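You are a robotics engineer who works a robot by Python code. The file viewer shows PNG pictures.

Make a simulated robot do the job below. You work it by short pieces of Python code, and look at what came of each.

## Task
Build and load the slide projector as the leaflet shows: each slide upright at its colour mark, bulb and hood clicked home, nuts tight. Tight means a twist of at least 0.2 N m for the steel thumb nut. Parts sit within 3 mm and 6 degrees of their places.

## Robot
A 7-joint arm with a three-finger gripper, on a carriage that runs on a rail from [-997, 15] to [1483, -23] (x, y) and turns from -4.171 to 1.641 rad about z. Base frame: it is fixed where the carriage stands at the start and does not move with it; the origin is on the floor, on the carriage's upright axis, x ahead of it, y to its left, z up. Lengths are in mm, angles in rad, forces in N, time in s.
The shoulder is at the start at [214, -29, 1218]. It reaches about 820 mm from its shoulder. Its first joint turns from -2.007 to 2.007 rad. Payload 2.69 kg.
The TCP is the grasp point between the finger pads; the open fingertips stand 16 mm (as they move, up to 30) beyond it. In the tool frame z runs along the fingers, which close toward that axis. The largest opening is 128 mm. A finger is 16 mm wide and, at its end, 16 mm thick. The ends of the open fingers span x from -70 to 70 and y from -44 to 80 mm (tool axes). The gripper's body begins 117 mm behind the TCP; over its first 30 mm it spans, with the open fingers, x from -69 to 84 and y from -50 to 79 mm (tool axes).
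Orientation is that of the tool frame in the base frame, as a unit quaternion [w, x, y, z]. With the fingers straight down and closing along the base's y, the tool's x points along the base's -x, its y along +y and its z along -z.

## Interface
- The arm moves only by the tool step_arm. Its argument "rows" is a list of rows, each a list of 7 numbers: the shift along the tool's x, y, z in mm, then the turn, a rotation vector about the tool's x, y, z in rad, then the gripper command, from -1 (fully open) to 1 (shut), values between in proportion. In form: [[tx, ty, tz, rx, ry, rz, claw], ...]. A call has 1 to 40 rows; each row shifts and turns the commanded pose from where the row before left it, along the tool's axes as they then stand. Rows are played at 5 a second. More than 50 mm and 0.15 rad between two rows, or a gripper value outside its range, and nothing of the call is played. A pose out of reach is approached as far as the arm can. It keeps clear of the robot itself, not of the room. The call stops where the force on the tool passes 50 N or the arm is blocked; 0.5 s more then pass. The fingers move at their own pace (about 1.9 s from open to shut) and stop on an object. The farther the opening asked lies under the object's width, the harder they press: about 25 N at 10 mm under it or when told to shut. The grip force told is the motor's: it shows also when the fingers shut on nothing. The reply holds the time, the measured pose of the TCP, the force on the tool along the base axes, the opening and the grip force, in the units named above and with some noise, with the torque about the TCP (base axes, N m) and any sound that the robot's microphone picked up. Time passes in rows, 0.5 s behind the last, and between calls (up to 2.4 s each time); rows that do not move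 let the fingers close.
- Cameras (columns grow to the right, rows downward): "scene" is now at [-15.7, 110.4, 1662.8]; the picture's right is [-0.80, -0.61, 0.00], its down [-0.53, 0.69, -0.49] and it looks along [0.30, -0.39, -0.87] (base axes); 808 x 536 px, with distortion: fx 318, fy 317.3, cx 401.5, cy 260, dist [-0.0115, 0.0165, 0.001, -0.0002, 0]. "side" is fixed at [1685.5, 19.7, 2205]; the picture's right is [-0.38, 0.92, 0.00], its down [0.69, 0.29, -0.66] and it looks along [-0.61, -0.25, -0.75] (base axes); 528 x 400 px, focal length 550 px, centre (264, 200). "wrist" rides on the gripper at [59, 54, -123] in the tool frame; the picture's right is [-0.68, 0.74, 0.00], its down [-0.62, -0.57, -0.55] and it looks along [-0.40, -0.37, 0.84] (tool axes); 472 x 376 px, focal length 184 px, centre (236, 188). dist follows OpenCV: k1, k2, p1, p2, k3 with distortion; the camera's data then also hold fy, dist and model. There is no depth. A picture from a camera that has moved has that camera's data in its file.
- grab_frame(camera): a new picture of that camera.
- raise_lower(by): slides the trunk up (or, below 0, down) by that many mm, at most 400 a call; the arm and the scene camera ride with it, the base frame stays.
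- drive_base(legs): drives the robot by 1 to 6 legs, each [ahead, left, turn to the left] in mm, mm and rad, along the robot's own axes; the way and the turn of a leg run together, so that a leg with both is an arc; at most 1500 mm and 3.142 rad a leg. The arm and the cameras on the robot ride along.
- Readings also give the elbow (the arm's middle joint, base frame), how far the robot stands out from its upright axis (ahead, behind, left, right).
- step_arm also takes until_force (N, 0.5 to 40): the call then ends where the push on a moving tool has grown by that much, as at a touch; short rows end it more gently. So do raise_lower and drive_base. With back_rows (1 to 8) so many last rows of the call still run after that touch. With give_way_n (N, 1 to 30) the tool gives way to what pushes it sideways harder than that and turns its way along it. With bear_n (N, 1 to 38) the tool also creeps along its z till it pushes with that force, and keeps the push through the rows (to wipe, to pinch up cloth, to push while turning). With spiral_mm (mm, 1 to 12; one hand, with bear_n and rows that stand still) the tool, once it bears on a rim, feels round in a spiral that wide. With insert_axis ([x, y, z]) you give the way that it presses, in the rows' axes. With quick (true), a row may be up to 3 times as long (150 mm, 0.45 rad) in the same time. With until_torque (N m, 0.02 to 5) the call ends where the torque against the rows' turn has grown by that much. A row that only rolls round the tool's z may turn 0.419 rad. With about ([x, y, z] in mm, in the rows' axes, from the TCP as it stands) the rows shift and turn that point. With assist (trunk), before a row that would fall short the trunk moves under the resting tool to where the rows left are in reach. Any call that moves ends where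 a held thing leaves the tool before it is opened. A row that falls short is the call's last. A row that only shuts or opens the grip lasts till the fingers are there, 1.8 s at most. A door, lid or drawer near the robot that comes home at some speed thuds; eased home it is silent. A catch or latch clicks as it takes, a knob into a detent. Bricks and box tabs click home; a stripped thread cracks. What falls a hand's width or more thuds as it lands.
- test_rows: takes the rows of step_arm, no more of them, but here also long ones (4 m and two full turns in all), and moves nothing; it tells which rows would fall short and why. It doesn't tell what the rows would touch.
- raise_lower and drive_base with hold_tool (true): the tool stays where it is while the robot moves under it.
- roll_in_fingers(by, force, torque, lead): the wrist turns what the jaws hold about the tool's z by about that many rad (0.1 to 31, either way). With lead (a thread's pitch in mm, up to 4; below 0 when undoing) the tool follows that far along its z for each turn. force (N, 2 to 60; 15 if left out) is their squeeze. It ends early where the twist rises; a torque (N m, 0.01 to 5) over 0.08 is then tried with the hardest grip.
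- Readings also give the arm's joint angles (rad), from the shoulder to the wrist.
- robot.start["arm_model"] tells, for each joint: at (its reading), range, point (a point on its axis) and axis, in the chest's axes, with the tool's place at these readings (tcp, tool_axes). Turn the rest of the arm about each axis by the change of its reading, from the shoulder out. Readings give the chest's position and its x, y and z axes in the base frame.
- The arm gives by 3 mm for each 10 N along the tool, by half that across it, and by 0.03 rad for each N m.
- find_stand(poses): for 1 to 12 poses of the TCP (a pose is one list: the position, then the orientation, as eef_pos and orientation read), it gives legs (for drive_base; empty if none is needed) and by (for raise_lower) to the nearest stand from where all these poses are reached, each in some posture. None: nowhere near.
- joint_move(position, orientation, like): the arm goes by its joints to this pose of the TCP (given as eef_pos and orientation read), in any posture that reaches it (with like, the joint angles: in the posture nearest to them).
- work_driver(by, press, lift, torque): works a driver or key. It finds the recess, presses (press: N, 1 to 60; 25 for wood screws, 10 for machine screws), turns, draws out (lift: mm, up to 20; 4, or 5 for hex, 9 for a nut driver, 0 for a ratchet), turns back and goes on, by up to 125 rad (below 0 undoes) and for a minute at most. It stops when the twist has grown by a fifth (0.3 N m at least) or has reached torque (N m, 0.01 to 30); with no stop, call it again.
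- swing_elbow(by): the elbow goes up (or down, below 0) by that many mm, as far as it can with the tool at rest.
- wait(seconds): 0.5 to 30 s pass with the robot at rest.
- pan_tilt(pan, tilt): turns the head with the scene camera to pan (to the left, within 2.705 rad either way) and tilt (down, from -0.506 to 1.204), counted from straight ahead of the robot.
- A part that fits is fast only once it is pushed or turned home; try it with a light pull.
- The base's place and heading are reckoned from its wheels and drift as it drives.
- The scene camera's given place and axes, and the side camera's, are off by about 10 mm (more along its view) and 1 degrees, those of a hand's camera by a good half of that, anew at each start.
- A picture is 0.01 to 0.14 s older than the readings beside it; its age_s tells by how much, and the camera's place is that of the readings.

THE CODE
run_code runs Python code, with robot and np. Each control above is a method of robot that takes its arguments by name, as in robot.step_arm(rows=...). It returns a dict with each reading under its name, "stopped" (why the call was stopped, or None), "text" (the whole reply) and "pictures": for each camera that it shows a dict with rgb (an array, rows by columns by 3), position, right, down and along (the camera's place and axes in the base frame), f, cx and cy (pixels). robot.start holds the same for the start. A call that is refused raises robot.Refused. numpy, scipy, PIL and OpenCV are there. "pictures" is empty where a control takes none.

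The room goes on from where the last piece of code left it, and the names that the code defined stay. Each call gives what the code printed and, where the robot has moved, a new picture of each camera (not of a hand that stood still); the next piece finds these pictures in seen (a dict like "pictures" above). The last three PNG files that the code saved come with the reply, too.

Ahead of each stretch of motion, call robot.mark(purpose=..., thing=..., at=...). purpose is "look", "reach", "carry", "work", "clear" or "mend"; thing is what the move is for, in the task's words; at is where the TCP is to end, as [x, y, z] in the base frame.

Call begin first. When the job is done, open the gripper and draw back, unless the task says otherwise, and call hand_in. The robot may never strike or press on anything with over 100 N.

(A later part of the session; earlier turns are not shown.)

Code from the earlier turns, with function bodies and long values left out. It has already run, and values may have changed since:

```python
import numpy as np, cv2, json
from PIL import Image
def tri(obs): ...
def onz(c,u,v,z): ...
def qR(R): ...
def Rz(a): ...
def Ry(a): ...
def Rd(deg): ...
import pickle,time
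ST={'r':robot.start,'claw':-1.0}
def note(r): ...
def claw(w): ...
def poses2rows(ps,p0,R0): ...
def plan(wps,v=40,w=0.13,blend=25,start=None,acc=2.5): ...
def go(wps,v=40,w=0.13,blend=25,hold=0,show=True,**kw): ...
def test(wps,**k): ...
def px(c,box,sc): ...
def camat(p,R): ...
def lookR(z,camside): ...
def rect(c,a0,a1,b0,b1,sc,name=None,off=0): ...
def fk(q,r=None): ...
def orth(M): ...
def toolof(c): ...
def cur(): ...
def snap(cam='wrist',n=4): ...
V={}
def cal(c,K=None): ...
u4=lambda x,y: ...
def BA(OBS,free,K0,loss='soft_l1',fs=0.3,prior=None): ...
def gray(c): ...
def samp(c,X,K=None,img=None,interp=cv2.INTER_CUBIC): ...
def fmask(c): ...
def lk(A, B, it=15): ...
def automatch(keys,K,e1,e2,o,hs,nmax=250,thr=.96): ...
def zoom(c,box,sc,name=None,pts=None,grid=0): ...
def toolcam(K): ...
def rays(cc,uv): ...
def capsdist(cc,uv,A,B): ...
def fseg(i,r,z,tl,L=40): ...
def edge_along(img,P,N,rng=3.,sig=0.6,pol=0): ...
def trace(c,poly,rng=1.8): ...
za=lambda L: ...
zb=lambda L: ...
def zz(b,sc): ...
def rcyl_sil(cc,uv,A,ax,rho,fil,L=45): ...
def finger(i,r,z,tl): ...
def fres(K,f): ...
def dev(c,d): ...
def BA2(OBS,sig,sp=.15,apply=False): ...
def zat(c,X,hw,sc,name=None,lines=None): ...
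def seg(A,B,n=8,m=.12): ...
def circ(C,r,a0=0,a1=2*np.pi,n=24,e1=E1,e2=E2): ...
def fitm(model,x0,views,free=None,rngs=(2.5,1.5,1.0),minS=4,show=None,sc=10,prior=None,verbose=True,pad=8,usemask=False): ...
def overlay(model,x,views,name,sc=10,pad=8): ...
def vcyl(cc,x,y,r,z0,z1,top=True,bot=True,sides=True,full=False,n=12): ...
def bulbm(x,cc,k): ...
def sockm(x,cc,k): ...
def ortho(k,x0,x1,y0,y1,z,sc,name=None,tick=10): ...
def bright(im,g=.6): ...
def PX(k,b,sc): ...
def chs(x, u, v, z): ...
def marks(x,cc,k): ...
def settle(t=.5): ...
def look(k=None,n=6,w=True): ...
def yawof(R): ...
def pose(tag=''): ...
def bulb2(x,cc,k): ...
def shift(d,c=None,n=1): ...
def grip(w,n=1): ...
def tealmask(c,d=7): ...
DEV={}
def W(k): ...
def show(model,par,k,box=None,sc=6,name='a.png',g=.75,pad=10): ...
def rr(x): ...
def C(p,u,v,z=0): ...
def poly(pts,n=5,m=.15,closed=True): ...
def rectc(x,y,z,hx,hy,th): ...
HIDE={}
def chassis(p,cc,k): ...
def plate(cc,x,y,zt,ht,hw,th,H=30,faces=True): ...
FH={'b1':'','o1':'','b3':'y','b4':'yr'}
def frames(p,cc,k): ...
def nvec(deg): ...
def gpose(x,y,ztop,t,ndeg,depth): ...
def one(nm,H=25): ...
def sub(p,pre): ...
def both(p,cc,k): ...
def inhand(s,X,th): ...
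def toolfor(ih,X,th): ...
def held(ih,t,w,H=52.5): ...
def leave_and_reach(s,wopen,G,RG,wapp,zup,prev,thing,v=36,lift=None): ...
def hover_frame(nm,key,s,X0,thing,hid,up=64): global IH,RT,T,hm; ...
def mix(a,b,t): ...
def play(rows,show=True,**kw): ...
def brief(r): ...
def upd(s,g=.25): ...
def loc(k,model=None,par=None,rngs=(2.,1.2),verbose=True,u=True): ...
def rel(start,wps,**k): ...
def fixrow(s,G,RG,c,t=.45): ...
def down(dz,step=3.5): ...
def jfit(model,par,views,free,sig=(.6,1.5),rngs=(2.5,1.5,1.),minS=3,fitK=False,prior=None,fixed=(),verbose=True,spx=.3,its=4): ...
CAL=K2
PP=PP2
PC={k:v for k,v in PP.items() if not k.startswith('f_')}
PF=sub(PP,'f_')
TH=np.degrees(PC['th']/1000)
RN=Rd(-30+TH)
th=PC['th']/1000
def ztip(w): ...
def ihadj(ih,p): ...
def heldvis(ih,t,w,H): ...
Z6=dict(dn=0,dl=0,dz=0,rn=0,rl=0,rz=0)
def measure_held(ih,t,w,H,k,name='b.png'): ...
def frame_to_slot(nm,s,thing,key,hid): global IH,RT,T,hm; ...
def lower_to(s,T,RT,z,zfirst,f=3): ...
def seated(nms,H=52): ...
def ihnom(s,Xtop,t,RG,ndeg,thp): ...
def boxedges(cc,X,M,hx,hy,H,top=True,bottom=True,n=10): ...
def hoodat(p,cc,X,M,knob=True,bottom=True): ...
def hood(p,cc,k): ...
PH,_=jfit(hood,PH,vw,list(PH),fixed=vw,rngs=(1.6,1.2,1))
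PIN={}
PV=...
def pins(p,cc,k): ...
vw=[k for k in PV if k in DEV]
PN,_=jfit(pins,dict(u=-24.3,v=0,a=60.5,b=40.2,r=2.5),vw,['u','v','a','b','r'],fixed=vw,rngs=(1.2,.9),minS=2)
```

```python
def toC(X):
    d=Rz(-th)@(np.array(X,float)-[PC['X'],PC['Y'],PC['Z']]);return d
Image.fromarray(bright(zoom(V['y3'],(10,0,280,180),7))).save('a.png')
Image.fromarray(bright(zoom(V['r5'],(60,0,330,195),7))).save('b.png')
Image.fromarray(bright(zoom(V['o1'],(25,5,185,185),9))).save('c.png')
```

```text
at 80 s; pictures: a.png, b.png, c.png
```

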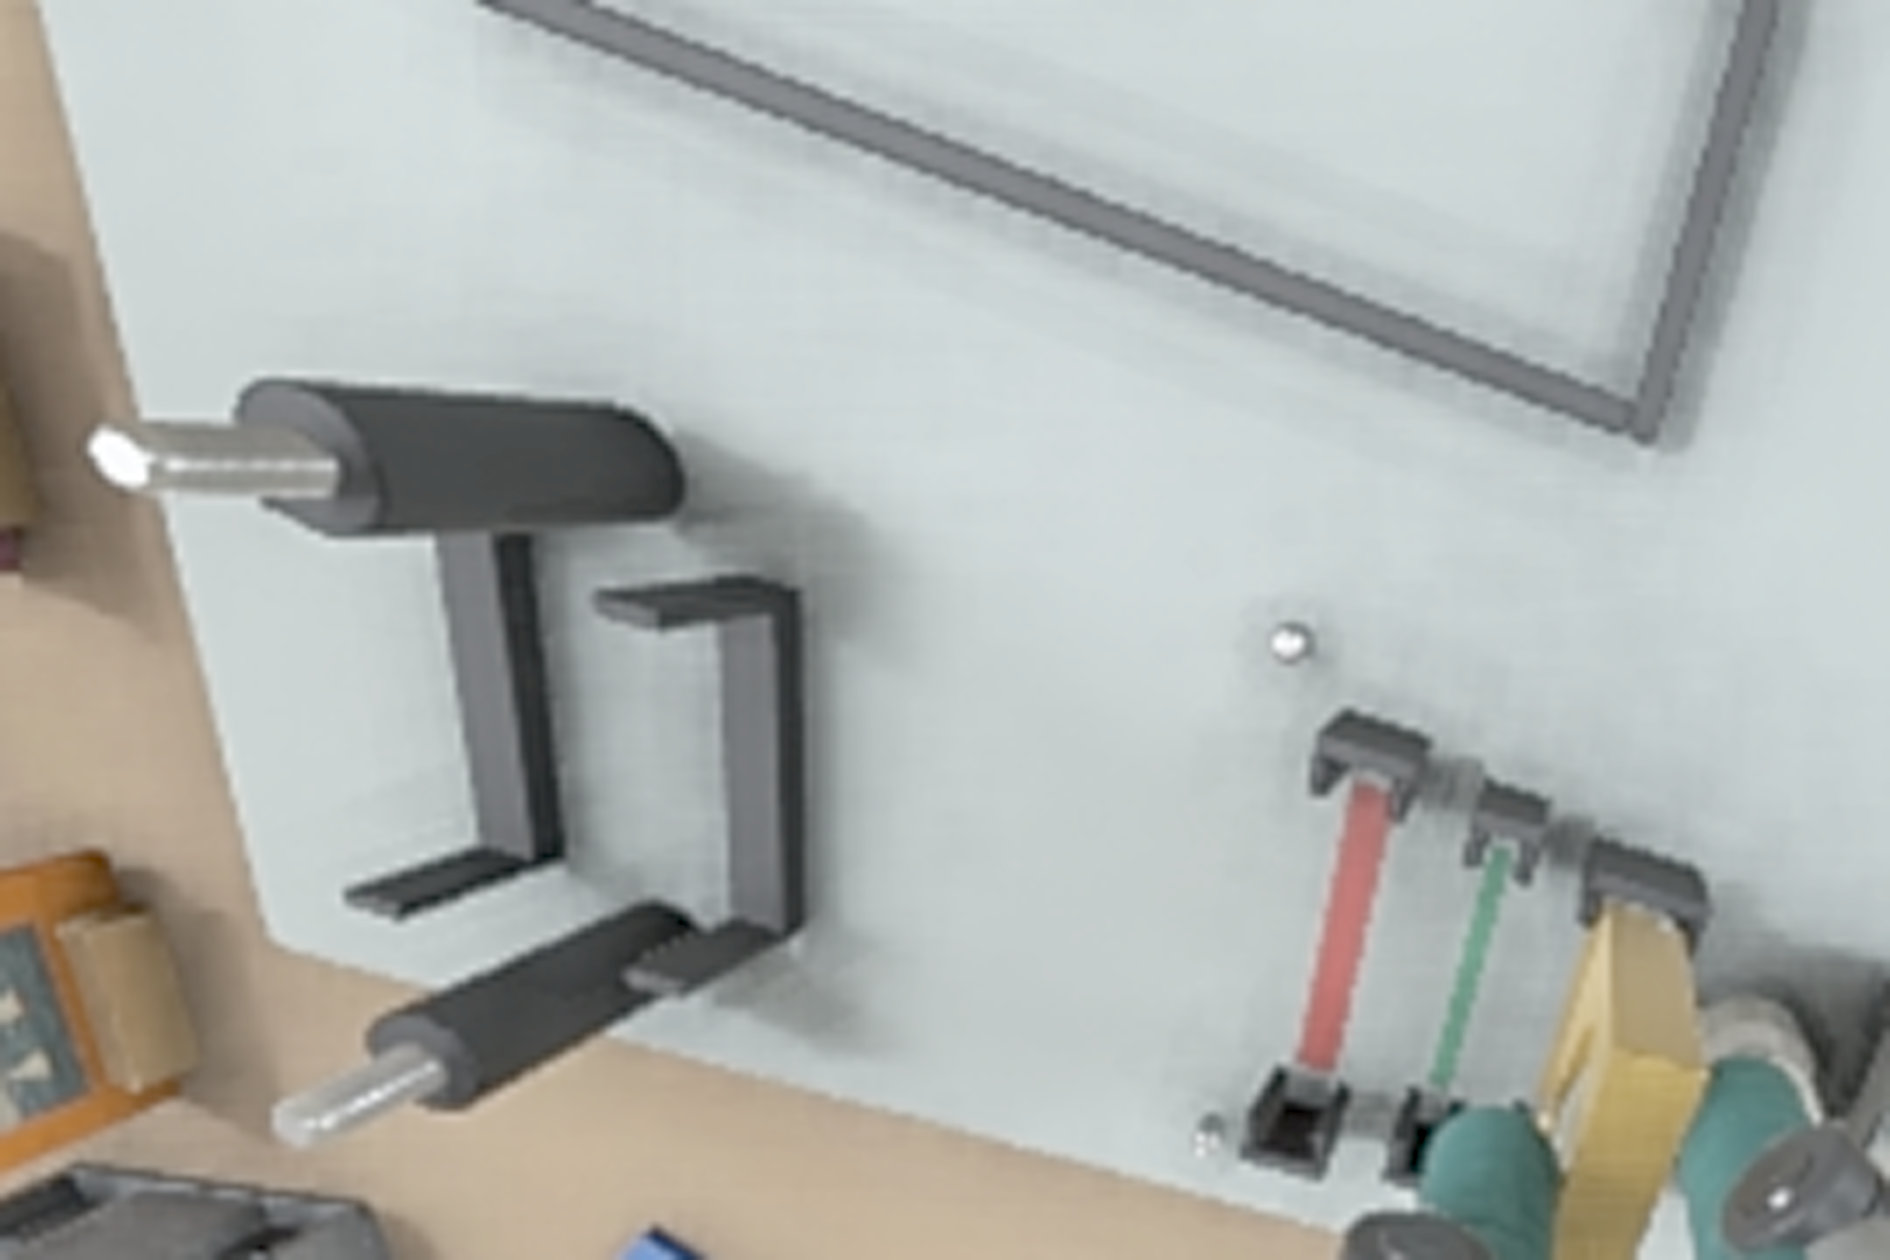

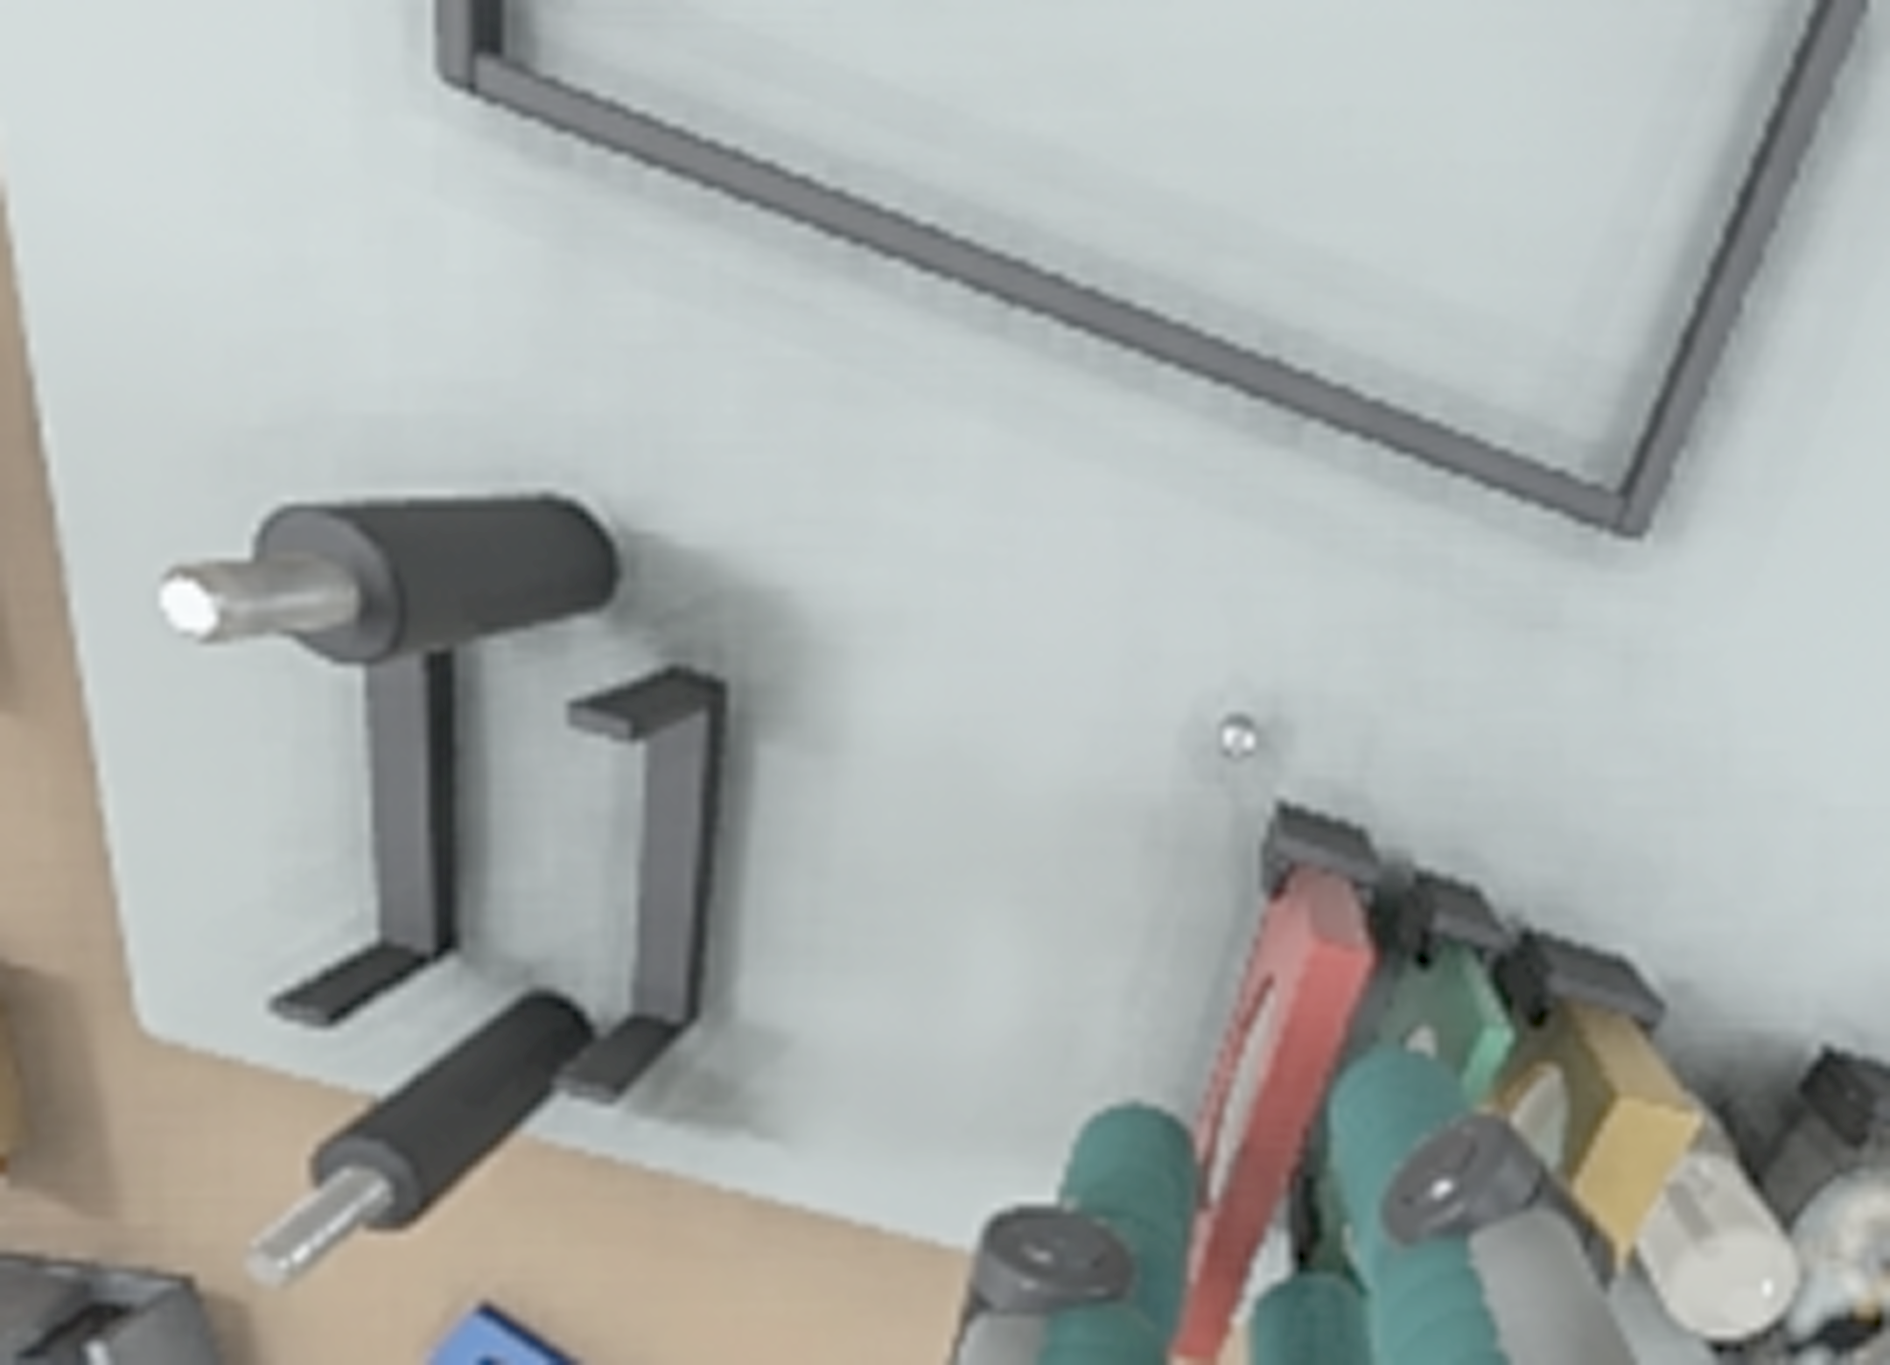

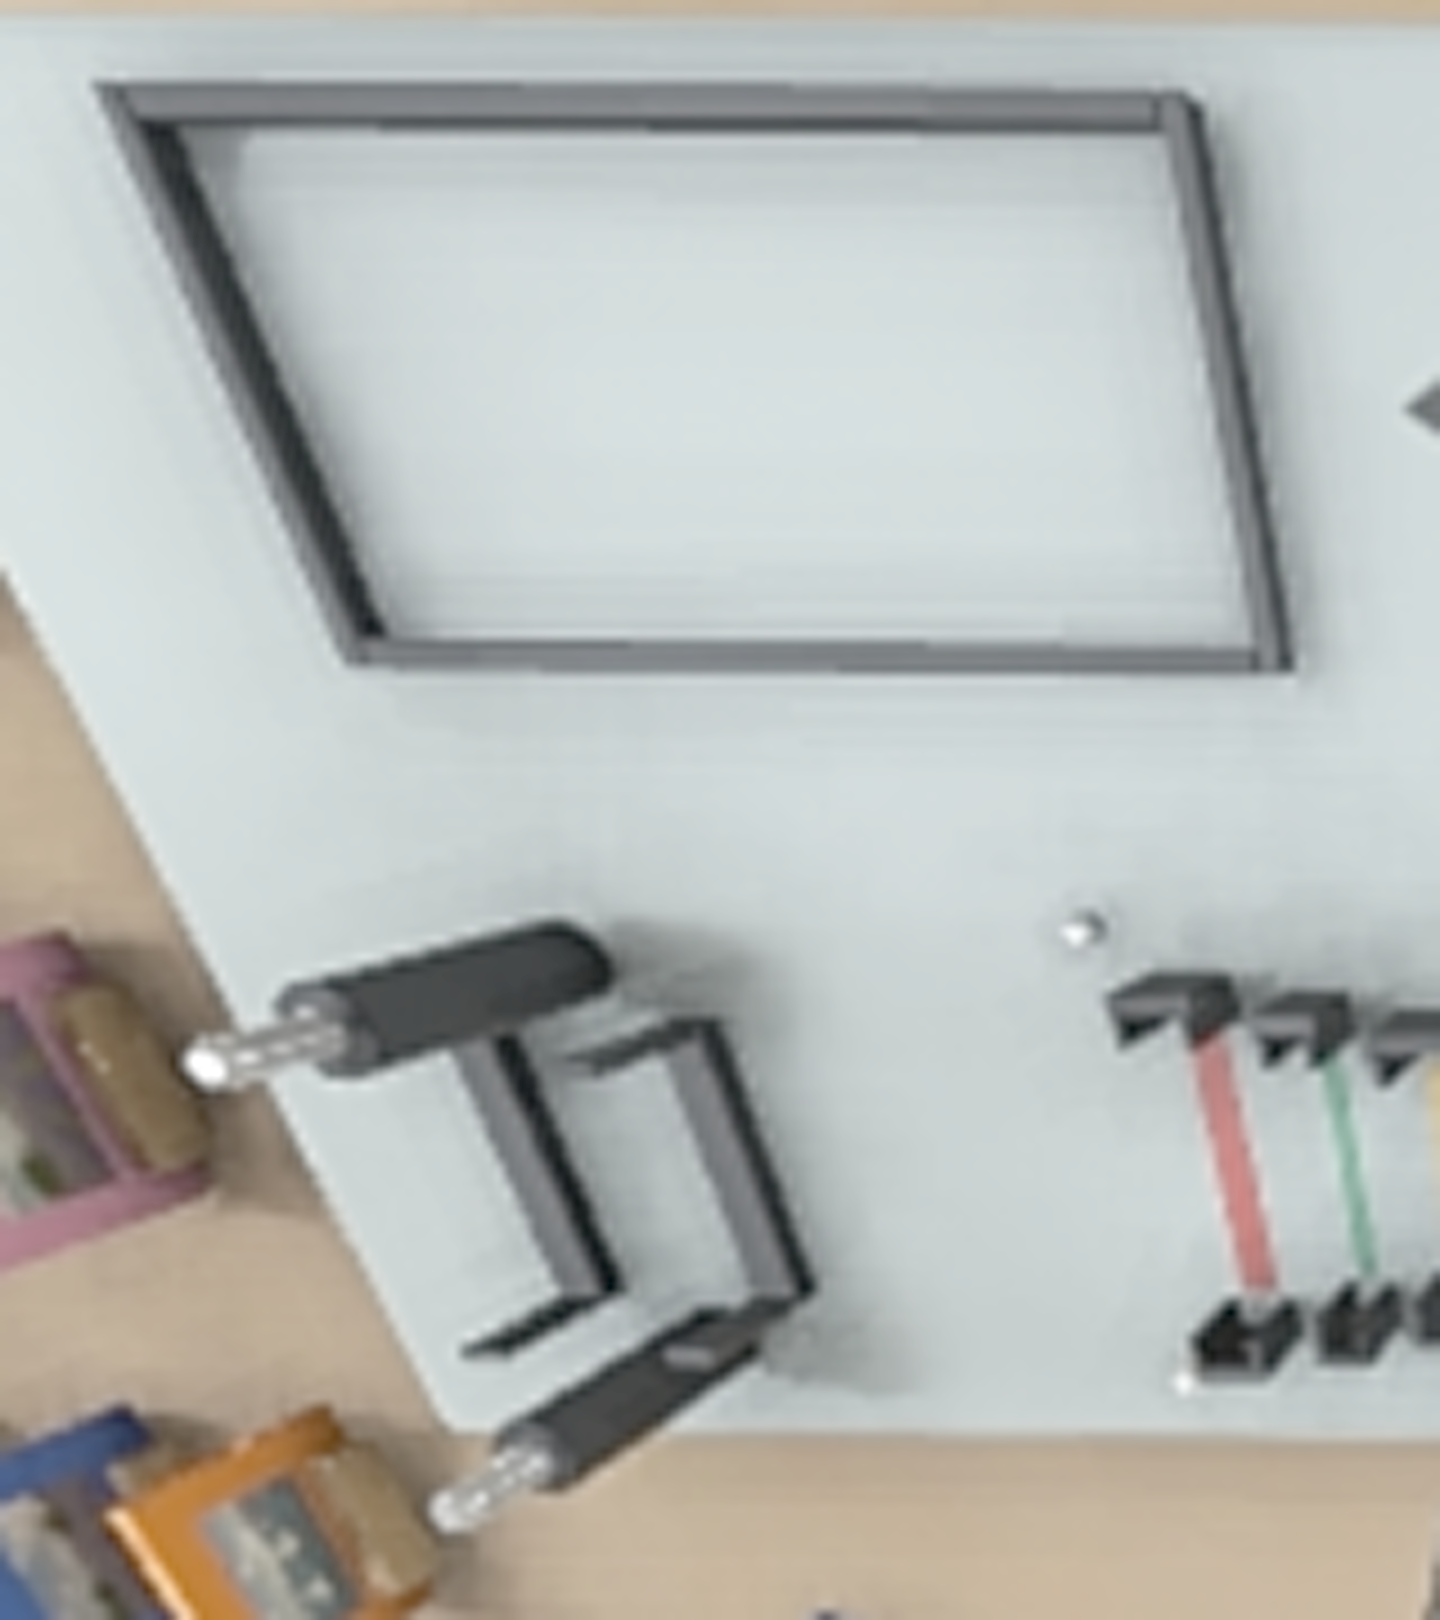

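```python
def PX(k,b,sc): return lambda x,y:(cal(W(k)),b[0]+(x+.5)/sc-.5,b[1]+(y+.5)/sc-.5)
a=PX('y3',(10,0),7);b=PX('r5',(60,0),7);c=PX('o1',(25,5),9)
for nm,o in dict(studF=[a(118,458),b(190,603),c(203,1068)],studB=[a(293,1128),b(268,1268),c(450,1515)],postF=[a(310,457),b(327,583),c(318,1028)],postB=[a(422,1062),b(363,1185),c(527,1458)],
  U1Ftop=[a(630,610),b(602,720),c(585,1068)],U1Btop=[a(655,980),b(587,1087),c(690,1357)],U2Btop=[a(378,902),b(303,1010),c(488,1352)],
  U1Bfoot=[a(803,925),b(697,1015),c(815,1290)],U1Ffoot=[a(800,590),b(725,683),c(715,1020)],U2Bfoot=[a(563,852),b(455,945),c(625,1287)],
  rimBL=[a(1650,443),b(1640,540),c(1283,672)],rimBR=[b(438,78),c(345,663)]).items():
    X,e=tri(o);print(nm,toC(X),np.abs(e).max())
print(toC(onz(*c(93,82),PC['Z']+5)),toC(onz(*c(1185,92),PC['Z']+5)))
```

```text
studF [-173.64   34.19   74.39] 0.4
studB [-174.35  -34.24   73.08] 0.4
postF [-173.89   34.47   54.36] 0.7
postB [-173.92  -33.27   54.88] 0.6
U1Ftop [-158.36   22.76   29.13] 0.8
U1Btop [-156.5   -23.93   34.08] 0.3
U2Btop [-193.32  -24.72   32.01] 0.3
U1Bfoot [-152.73  -24.41    2.04] 0.1
U1Ffoot [-152.77   24.74    1.85] 0.4
U2Bfoot [-189.16  -24.41    1.18] 0.1
rimBL [-43.31  77.06   6.52] 0.2
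rimBR [-186.99   77.08    5.71] 0.5
[-187.62  143.23    5.  ] [-43.76 143.22   5.  ]
at 80 s; pictures: none, as the robot has not moved
```

```python
def rimcr(p,cc,k):
    out=[];hid=HIDE.get(k,'');l=Rz(-p['th']/1000)@(cc['position']-C(p,0,0))
    if 'R' not in hid:
        for sg in(1,-1):
            for e,nr in((0,-1),(1,1)):   # inner, outer face
                v=p['Rv']+sg*(p['Rb']+e*p['Rw']);z=0 if (l[1]-v)*sg*nr>0 else p['Rh']
                out.append(seg(C(p,p['Ru']-p['Ra'],v,z),C(p,p['Ru']+p['Ra'],v,z),16,.06))
                u=p['Ru']+sg*(p['Ra']+e*p['Rw']);z=0 if (l[0]-u)*sg*nr>0 else p['Rh']
                out.append(seg(C(p,u,p['Rv']-p['Rb'],z),C(p,u,p['Rv']+p['Rb'],z),9,.1))
    if 'P' not in hid:
        for sg in(1,-1):
            X=C(p,p['Pu'],p['Pv']+sg*p['Pb']);q=vcyl(cc,X[0],X[1],p['Pr'],X[2],X[2]+p['Ph'],n=9)
            out+=q[1:] if 'T' in hid else q
            if 'T' not in hid: out+=vcyl(cc,X[0],X[1],p['Sr'],X[2]+p['Ph']+4,X[2]+p['Sh']-1.5,top=False,bot=False)
    if 'U' not in hid:
        for u0 in(p['U1'],p['U2']):
            for sg in(1,-1):
                u=u0+sg*p['Uw'];z=0 if (l[0]-u)*sg>0 else p['Uh'];out.append(seg(C(p,u,-14,z),C(p,u,8,z),7,0))
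    return out
def both(p,cc,k): return chassis(p,cc,k)+frames(sub(p,'f_'),cc,k)+rimcr(p,cc,k)
PP.update(Ru=-115.3,Rv=110.1,Ra=68,Rb=29,Rw=4,Rh=5.5,Pu=-174,Pv=0,Pb=34.2,Pr=7,Ph=54.5,Sr=3,Sh=74,U1=-156.5,U2=-192.5,Uw=4,Uh=7)
for k in('b1','b3','b4','b5','m1','y1','r1'): HIDE[k]=HIDE.get(k,'')+'RPU'
HIDE['b7']=HIDE['b6']
FH['b7']='gmry'
VW=['o1','b1','b3','b4','b6','b7','m1','m3','m4','y1','y3','y4','g1','g3','g4','r1','r3','r5']
fr=[n for n in PP if n not in('eR','eF','lm','ly','lg','lr')]
t0=time.time();PP2,K2=jfit(both,PP,VW,fr,rngs=(2,1.3,1.),fitK=True,its=3);print(time.time()-t0)
show(both,PP2,'r5',(60,0,400,195),5,'a.png');
```

```text
X=549.57±0.17 Y=-441.06±0.18 Z=888.60±1.10 th=-16.71±0.86 um=23.98±0.05 hm=2.40±0.03 uy=-26.00±0.05 hy=5.53±0.02 ug=-48.03±0.07 hg=1.80±0.02 ur=-69.08±0.10 hr=3.43±0.02 sz=11.87±0.14 ro=10.57±0.03 ri=6.40±0.03 av=110.19±0.15 a0=-21.19±0.12 a1=-4.02±0.05 a2=23.56±0.07 aw=10.56±0.07 at=3.35±0.02 eL=49.77±0.08 eB=-54.89±0.10 dx1=562.74±0.23 dy1=-600.35±0.34 dx2=562.13±0.25 dy2=-636.38±0.40 dz=866.73±1.12 dl=13.90±0.04 dw=3.94±0.03 nx1=525.50±0.23 ny1=-618.72±0.39 nx2=515.42±0.27 ny2=-679.65±0.50 nz=871.99±1.12 nr=12.76±0.04 wx=645.79±0.21 wy=-439.73±0.19 wz=868.24±1.10 wr=11.04±0.04 wi=6.54±0.05 f_xg=636.38±0.20 f_yg=-349.46±0.18 f_zg=910.29±1.09 f_tg=1.75±0.02 f_wg=26.85±0.04 f_ag=-16.63±1.42 f_xm=673.44±0.24 f_ym=-350.02±0.20 f_zm=910.25±1.09 f_tm=2.57±0.04 f_wm=20.97±0.06 f_am=-18.38±2.80 f_xr=710.53±0.26 f_yr=-350.78±0.20 f_zr=910.09±1.09 f_tr=3.43±0.03 f_wr=29.84±0.05 f_ar=-17.64±1.71 f_xy=747.31±0.31 f_yy=-351.33±0.23 f_zy=910.33±1.10 f_ty=5.50±0.05 f_wy=23.81±0.07 f_ay=-16.20±3.35 Ru=-114.43±0.16 Rv=110.21±0.15 Ra=68.03±0.11 Rb=29.48±0.05 Rw=3.92±0.03 Rh=6.75±0.08 Pu=-174.75±0.23 Pv=-0.34±0.08 Pb=34.18±0.05 Pr=6.78±0.02 Ph=52.61±0.12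 Sr=2.91±0.02 Sh=65.74±9.99 U1=-156.69±0.22 U2=-192.91±0.27 Uw=3.91±0.08 Uh=7.32±0.27
  o1 [0.13 0.22 0.13 1.45 2.11 0.17] ± [0.22 0.2  0.22] 597
  b1 [-0.85  0.2  -0.69 -2.61  0.34 -0.56] ± [0.2  0.18 0.17] 382
  b3 [-1.07 -0.25 -0.62 -1.42  0.36 -1.24] ± [0.18 0.24 0.18] 274
  b4 [ 0.2  -0.4  -0.24 -0.59 -0.17 -0.04] ± [0.17 0.23 0.18] 234
  b6 [-0.14  0.97 -0.51 -0.17 -3.3  -0.29] ± [0.18 0.19 0.16] 257
  b7 [-0.6  -0.23 -0.91 -0.69 -1.8   1.  ] ± [0.18 0.19 0.16] 232
  m1 [-0.04  0.07 -0.47  1.3   0.65 -0.96] ± [0.19 0.2  0.2 ] 98
  m3 [-0.83 -0.64 -0.52  0.4   0.12 -0.41] ± [0.18 0.18 0.16] 279
  m4 [0.27 0.59 0.77 0.28 0.66 2.3 ] ± [0.17 0.17 0.15] 271
  y1 [ 0.47 -0.38 -0.29 -0.17 -0.84  0.07] ± [0.28 0.25 0.23] 136
  y3 [ 0.1  -0.49  1.34  0.82  1.08 -0.24] ± [0.17 0.17 0.15] 343
  y4 [ 0.84  0.77 -0.01  0.59 -1.46  0.83] ± [0.16 0.16 0.15] 327
  g1 [-0.04 -0.34  0.17 -0.59 -0.85 -1.54] ± [0.19 0.21 0.17] 152
  g3 [ 0.9   0.5   0.61  0.97 -0.56  1.67] ± [0.19 0.18 0.17] 238
  g4 [ 0.32  0.3   0.61  0.16 -0.36  0.67] ± [0.18 0.18 0.16] 246
  r1 [-0.16  0.4  -0.26  0.13  0.05 -0.74] ± [0.25 0.25 0.23] 98
  r3 [ 0.2  -0.65  0.78  2.02 -0.28  1.14] ± [0.2  0.19 0.17] 231
  r5 [ 0.34 -0.71  0.1   0.43 -1.23 -0.95] ± [0.2  0.18 0.16] 235
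K [ 2.31 -6.34 -0.55 -0.02 -6.7   7.37] [0.53 0.65 0.67 0.13 0.12 1.09]
 med px 0.107 4630
24.85073733329773
at 80 s; pictures: a.png
```

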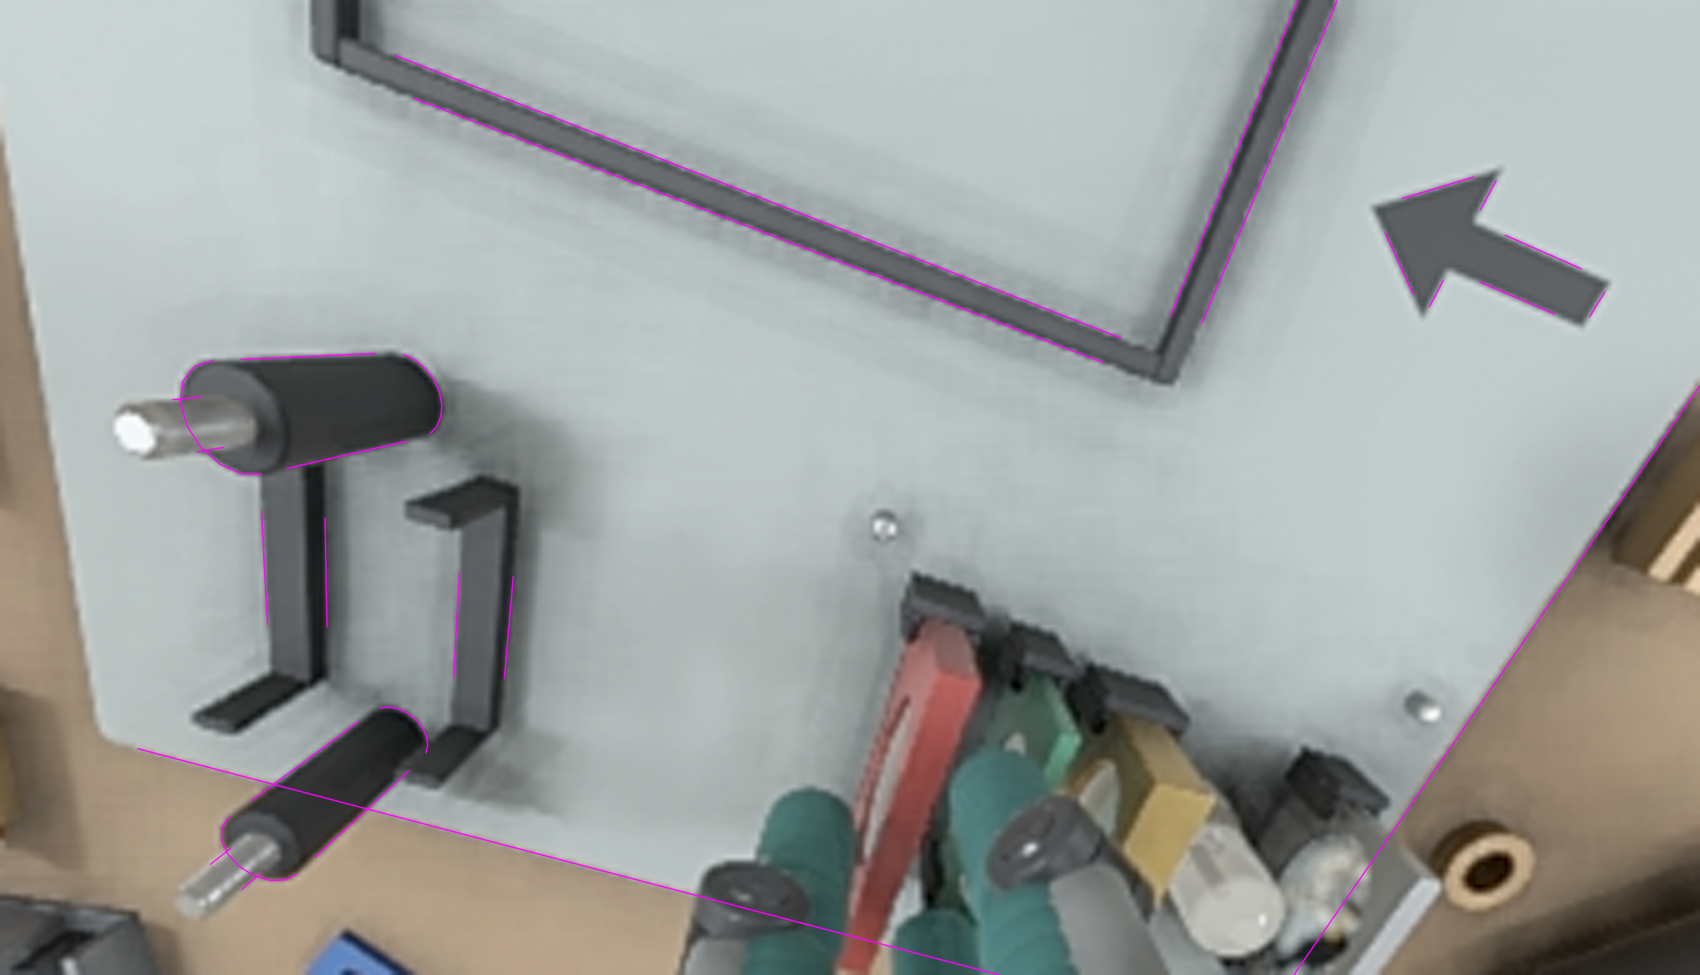

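```python
def adopt(P2,K2=None):
    global CAL,PP,PC,PF,TH,RN,th
    if K2 is not None: CAL=K2
    PP=P2;PC={k:v for k,v in PP.items() if not k.startswith('f_')};PF=sub(PP,'f_');th=PC['th']/1000;TH=np.degrees(th);RN=Rd(-30+TH)
PP2['Sh']=73;adopt(PP2,K2)
vw=[k for k in PV if k in DEV]
PN,_=jfit(pins,PN,vw,['u','v','a','b','r'],fixed=vw,rngs=(1.,.9),minS=2)
vw=['o1','b1','b3','b4','b6','m3','r1','g1','m1'];PH,_=jfit(hood,PH,vw,list(PH),fixed=vw,rngs=(1.2,1))
s=(W('r5')['tp'],W('r5')['tR'])
G=np.array([PH['x'],PH['y'],PH['z']+2+ztip(27)]);RG=Rd(-120)
wp=[(s[0]+[4,-4,16],None,None),(G+[0,0,34],RG,claw(48)),(G,RG,None)]
rows=rel(s,wp,v=40,blend=18)
r2=plan([(G+[0,0,95],None,None),([525.5,-440.9,1045],Rd(15),None),([525.5,-440.9,980],None,None)],start=(G,RG))
print(len(rows),len(r2),robot.test_rows(rows=(rows+r2)[:40])['text'])
```

```text
u=-24.07±0.02 v=-0.10±0.02 a=60.20±0.02 b=40.03±0.02 r=2.42±0.01
 med px 0.154 486
x=709.43±0.07 y=-636.13±0.08 z=918.66±0.05 a=770.06±0.71 hl=66.06±0.04 hw=46.32±0.07 H=58.96±0.11 s0=-56.18±0.05 sp=8.03±0.01 sw=1.56±0.02 ku=-0.01±0.05 kv=-0.42±0.12 kr=13.58±0.04 kh=15.24±0.10
 med px 0.116 862
16 25 every row is in reach
at 80 s; pictures: scene, wrist, side
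```

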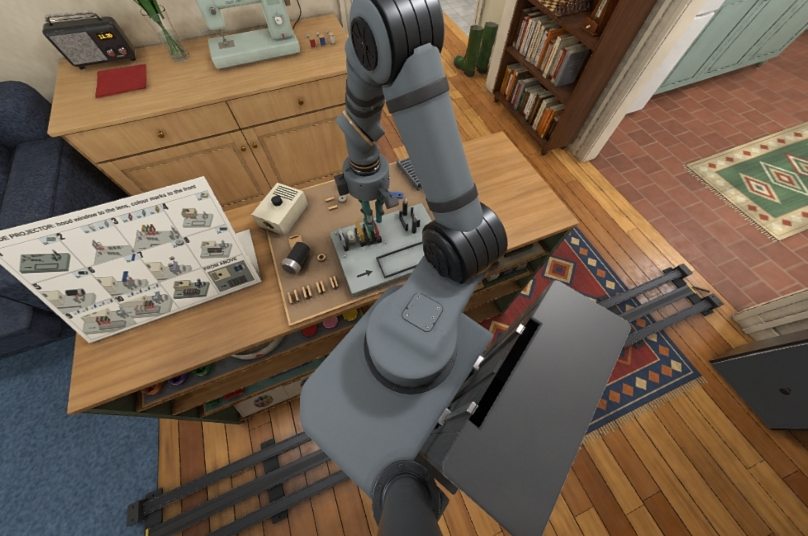

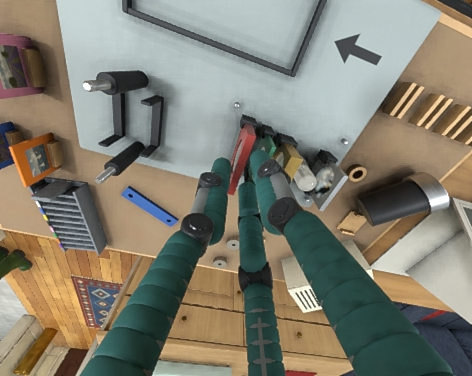

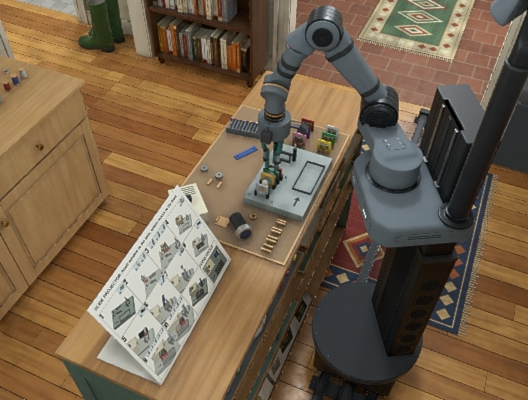

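```python
print(tri([(cal(W('o1')),*u4(1443,502)),(cal(W('y1')),270,222),(cal(W('r1')),291,234)]))
RG=Rd(-62)
wp=[(s[0]+[4,-4,16],None,None),(G+[0,0,34],RG,claw(48)),(G,RG,None)]
rows=rel(s,wp,v=40,blend=18)
r2=plan([(G+[0,0,95],None,None),([525.5,-440.9,1045],Rd(73),None),([525.5,-440.9,980],None,None)],start=(G,RG),w=.145)
t=robot.test_rows(rows=(rows+r2)[:40])['text'];print(len(rows),len(r2),t)
if t.startswith('every'):
    robot.mark(purpose='reach',thing='hood',at=G.tolist());play(rows);look('h1')
    s=loc('h1',hood,PH);print(G-s[0]);show(hood,PH,'h1',(80,60,400,300),5,'a.png')
```

```text
(array([ 812.09, -434.3 ,  868.26]), [[-0.4, -0.1], [-1.9, 3.7], [2.1, -3.3]])
12 23 every row is in reach
{'time': 82.9, 'eef_pos': [710.6, -635.9, 948.8], 'force': [-0.4, 0.5, 0.0], 'ft_torque': [-0.01, -0.02, 0.02], 'grip_width': 48.6, 'grip_force': 0.0} j [0.733, -0.67, 1.03, 1.222, -0.283, 1.044, -0.325]
  > joints allow a turn about the tool's z of: [3.316, -2.618]
  h1 [-0.04 -0.35 -1.22  0.39 -0.56  0.03] ± [0.07 0.09 0.13] 77
 med px 0.159 77
 true tcp [ 710.4  -636.12  949.47] yaw -62.04 tilt [-2.5  0.1] F [-0.09, 0.11, -0.03]
 true-cmd [ 0.97  0.01 -0.29] [ 0.1  2.5 -0.6]
[-0.97 -0.01  0.29]
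at 83 s; pictures: scene, wrist, side, a.png
```

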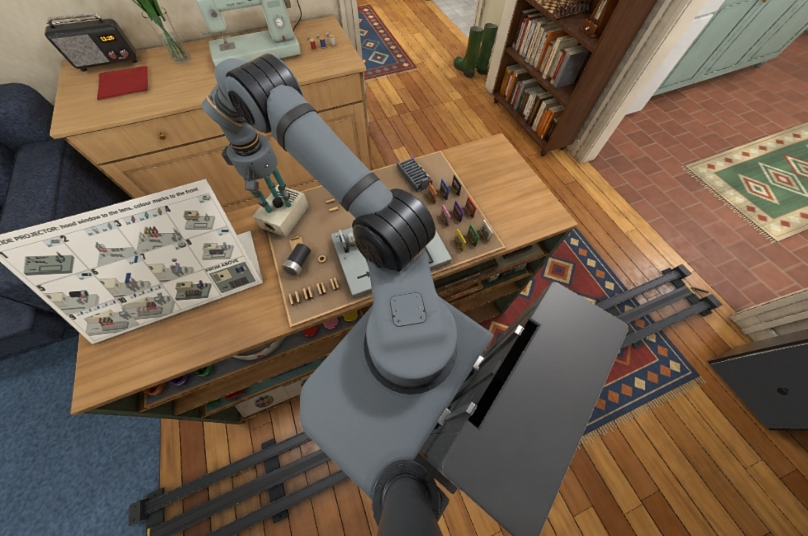

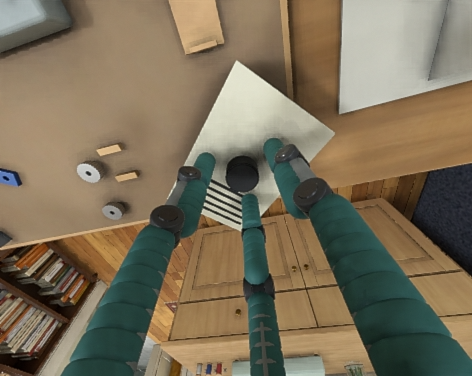

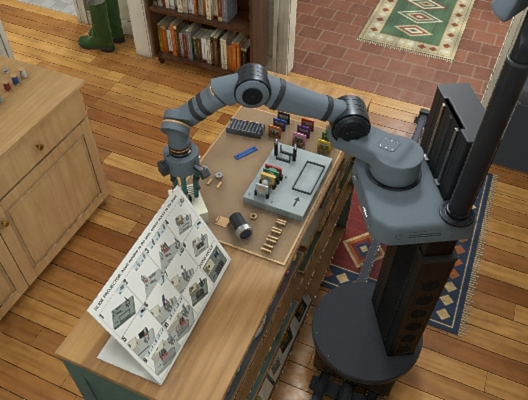

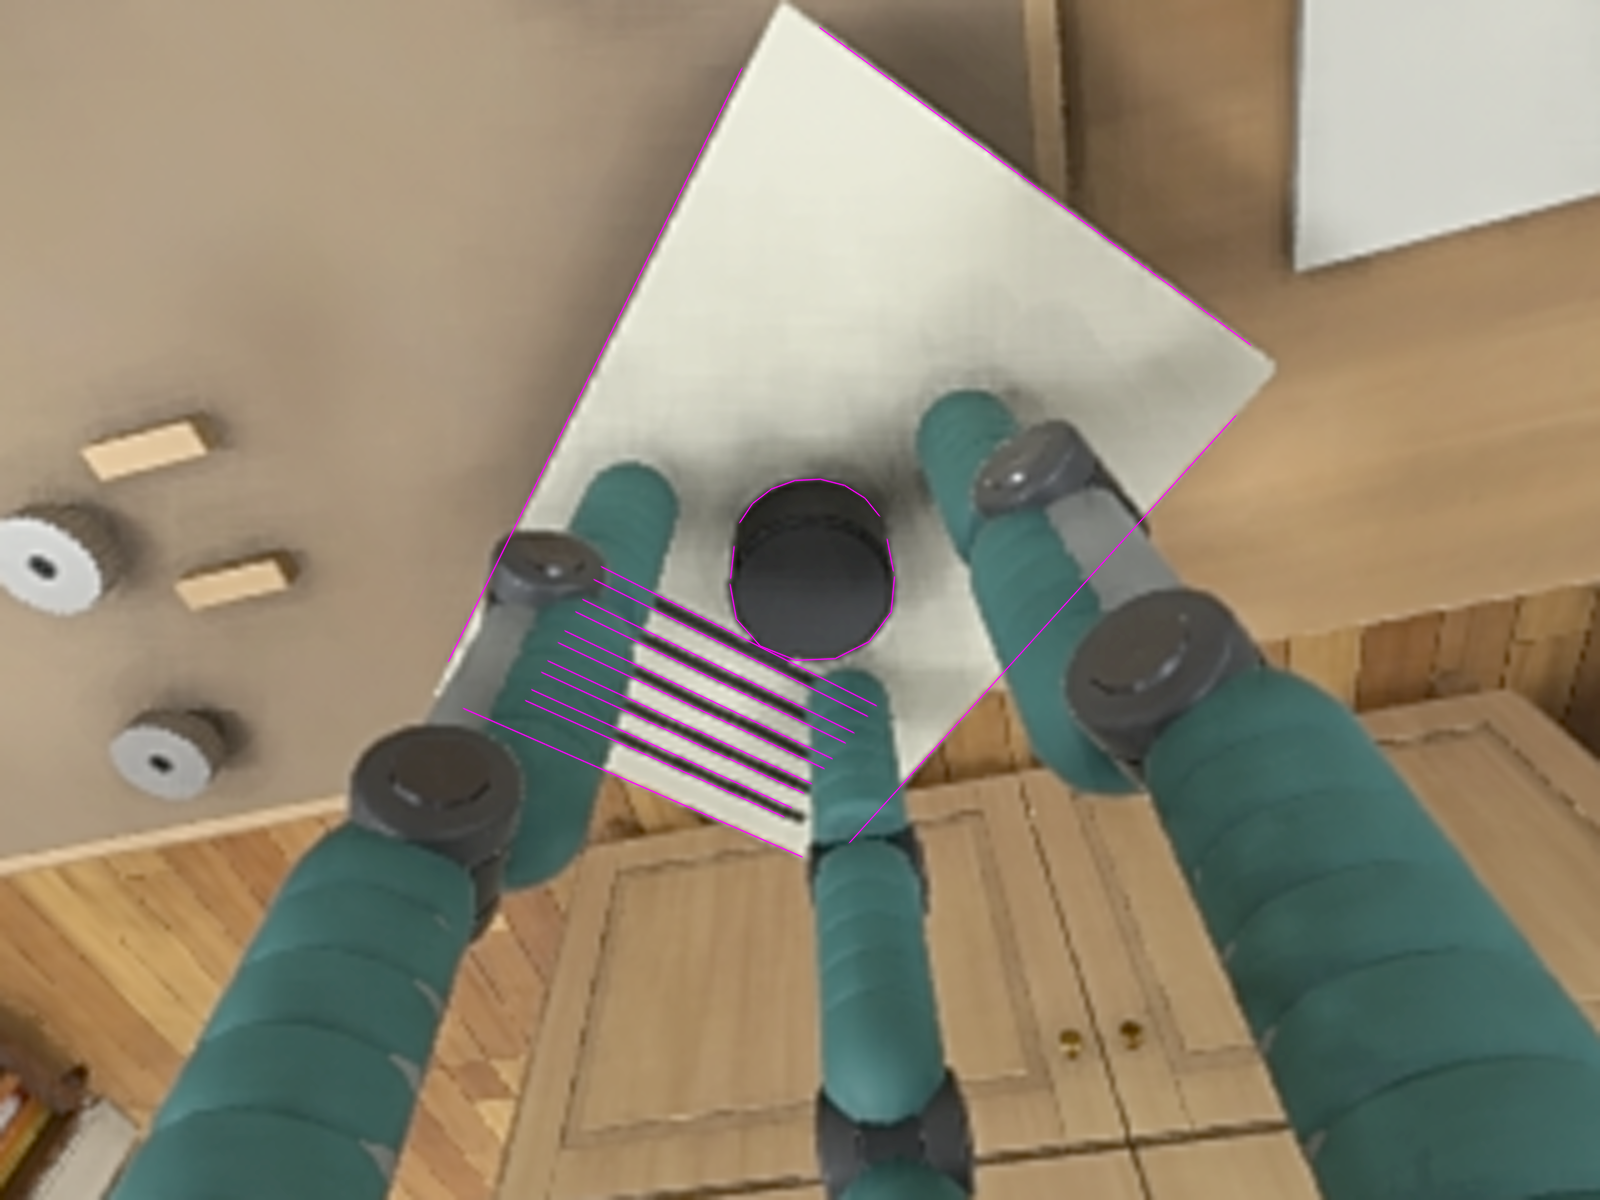

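```python
play(fixrow(s,G,RG,claw(40),.6)+grip(30)+grip(15,2))
IH=(RG.T@np.array([0,0,PH['z']-s[0][2]]),s[1].T@Rz(PH['a']/1000))
HT=C(PC,PN['u'],0,59.5);T,RT=toolfor(IH,HT,th+np.pi);print(T,yawof(RT))
robot.mark(purpose='carry',thing='hood',at=T.tolist())
c0=ST['cmd'][0]
play(rel(s,[(c0+[0,0,30],None,None),(c0+[-40,45,92],Rd(-35),None),([T[0],T[1],1046],RT,None),(T+[0,0,13],RT,None)],v=34,w=.14,blend=22));look('h2')
HIDE['h2']='mygrsaw';FH['h2']='gmry';s=loc('h2')
def heldhood(p,cc,k):
    c=W(k);a,b=ihadj(IH,p);return hoodat(PH,cc,c['tp']+c['tR']@a,c['tR']@b,knob=False)
show(lambda p,cc,k:both(PP,cc,k)+heldhood(p,cc,k),Z6,'h2',(0,0,472,300),4,'a.png');
```

```text
{'time': 84.8, 'eef_pos': [710.4, -636.2, 948.7], 'force': [-0.9, 0.1, 0.3], 'ft_torque': [0.0, 0.04, -0.04], 'grip_width': 27.5, 'grip_force': 24.8} j [0.735, -0.672, 1.03, 1.223, -0.283, 1.042, -0.323]
  > mean force: [-0.2, -0.15, 0.17]
  > joints allow a turn about the tool's z of: [3.316, -2.618]
[ 525.45 -440.6   978.91] 72.88458356464271
{'time': 89.5, 'eef_pos': [527.1, -441.5, 993.3], 'force': [0.1, -0.6, -1.8], 'ft_torque': [-0.03, 0.03, 0.01], 'grip_width': 27.5, 'grip_force': 24.9} j [1.339, -1.171, 0.476, 2.241, -0.133, 0.494, -2.623]
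  > joints allow a turn about the tool's z of: [5.585, -0.349]
  h2 [-0.78 -0.15 -0.06 -0.65  1.12  0.69] ± [0.15 0.12 0.08] 159
 med px 0.187 159
 true tcp [ 525.9  -439.91  992.3 ] yaw 72.80 tilt [-2.9  1.2] F [-0.4, -0.31, -1.35]
 true-cmd [0.46 0.69 0.38] [ 3.   4.6 -1.5]
at 90 s; pictures: scene, wrist, side, a.png
```

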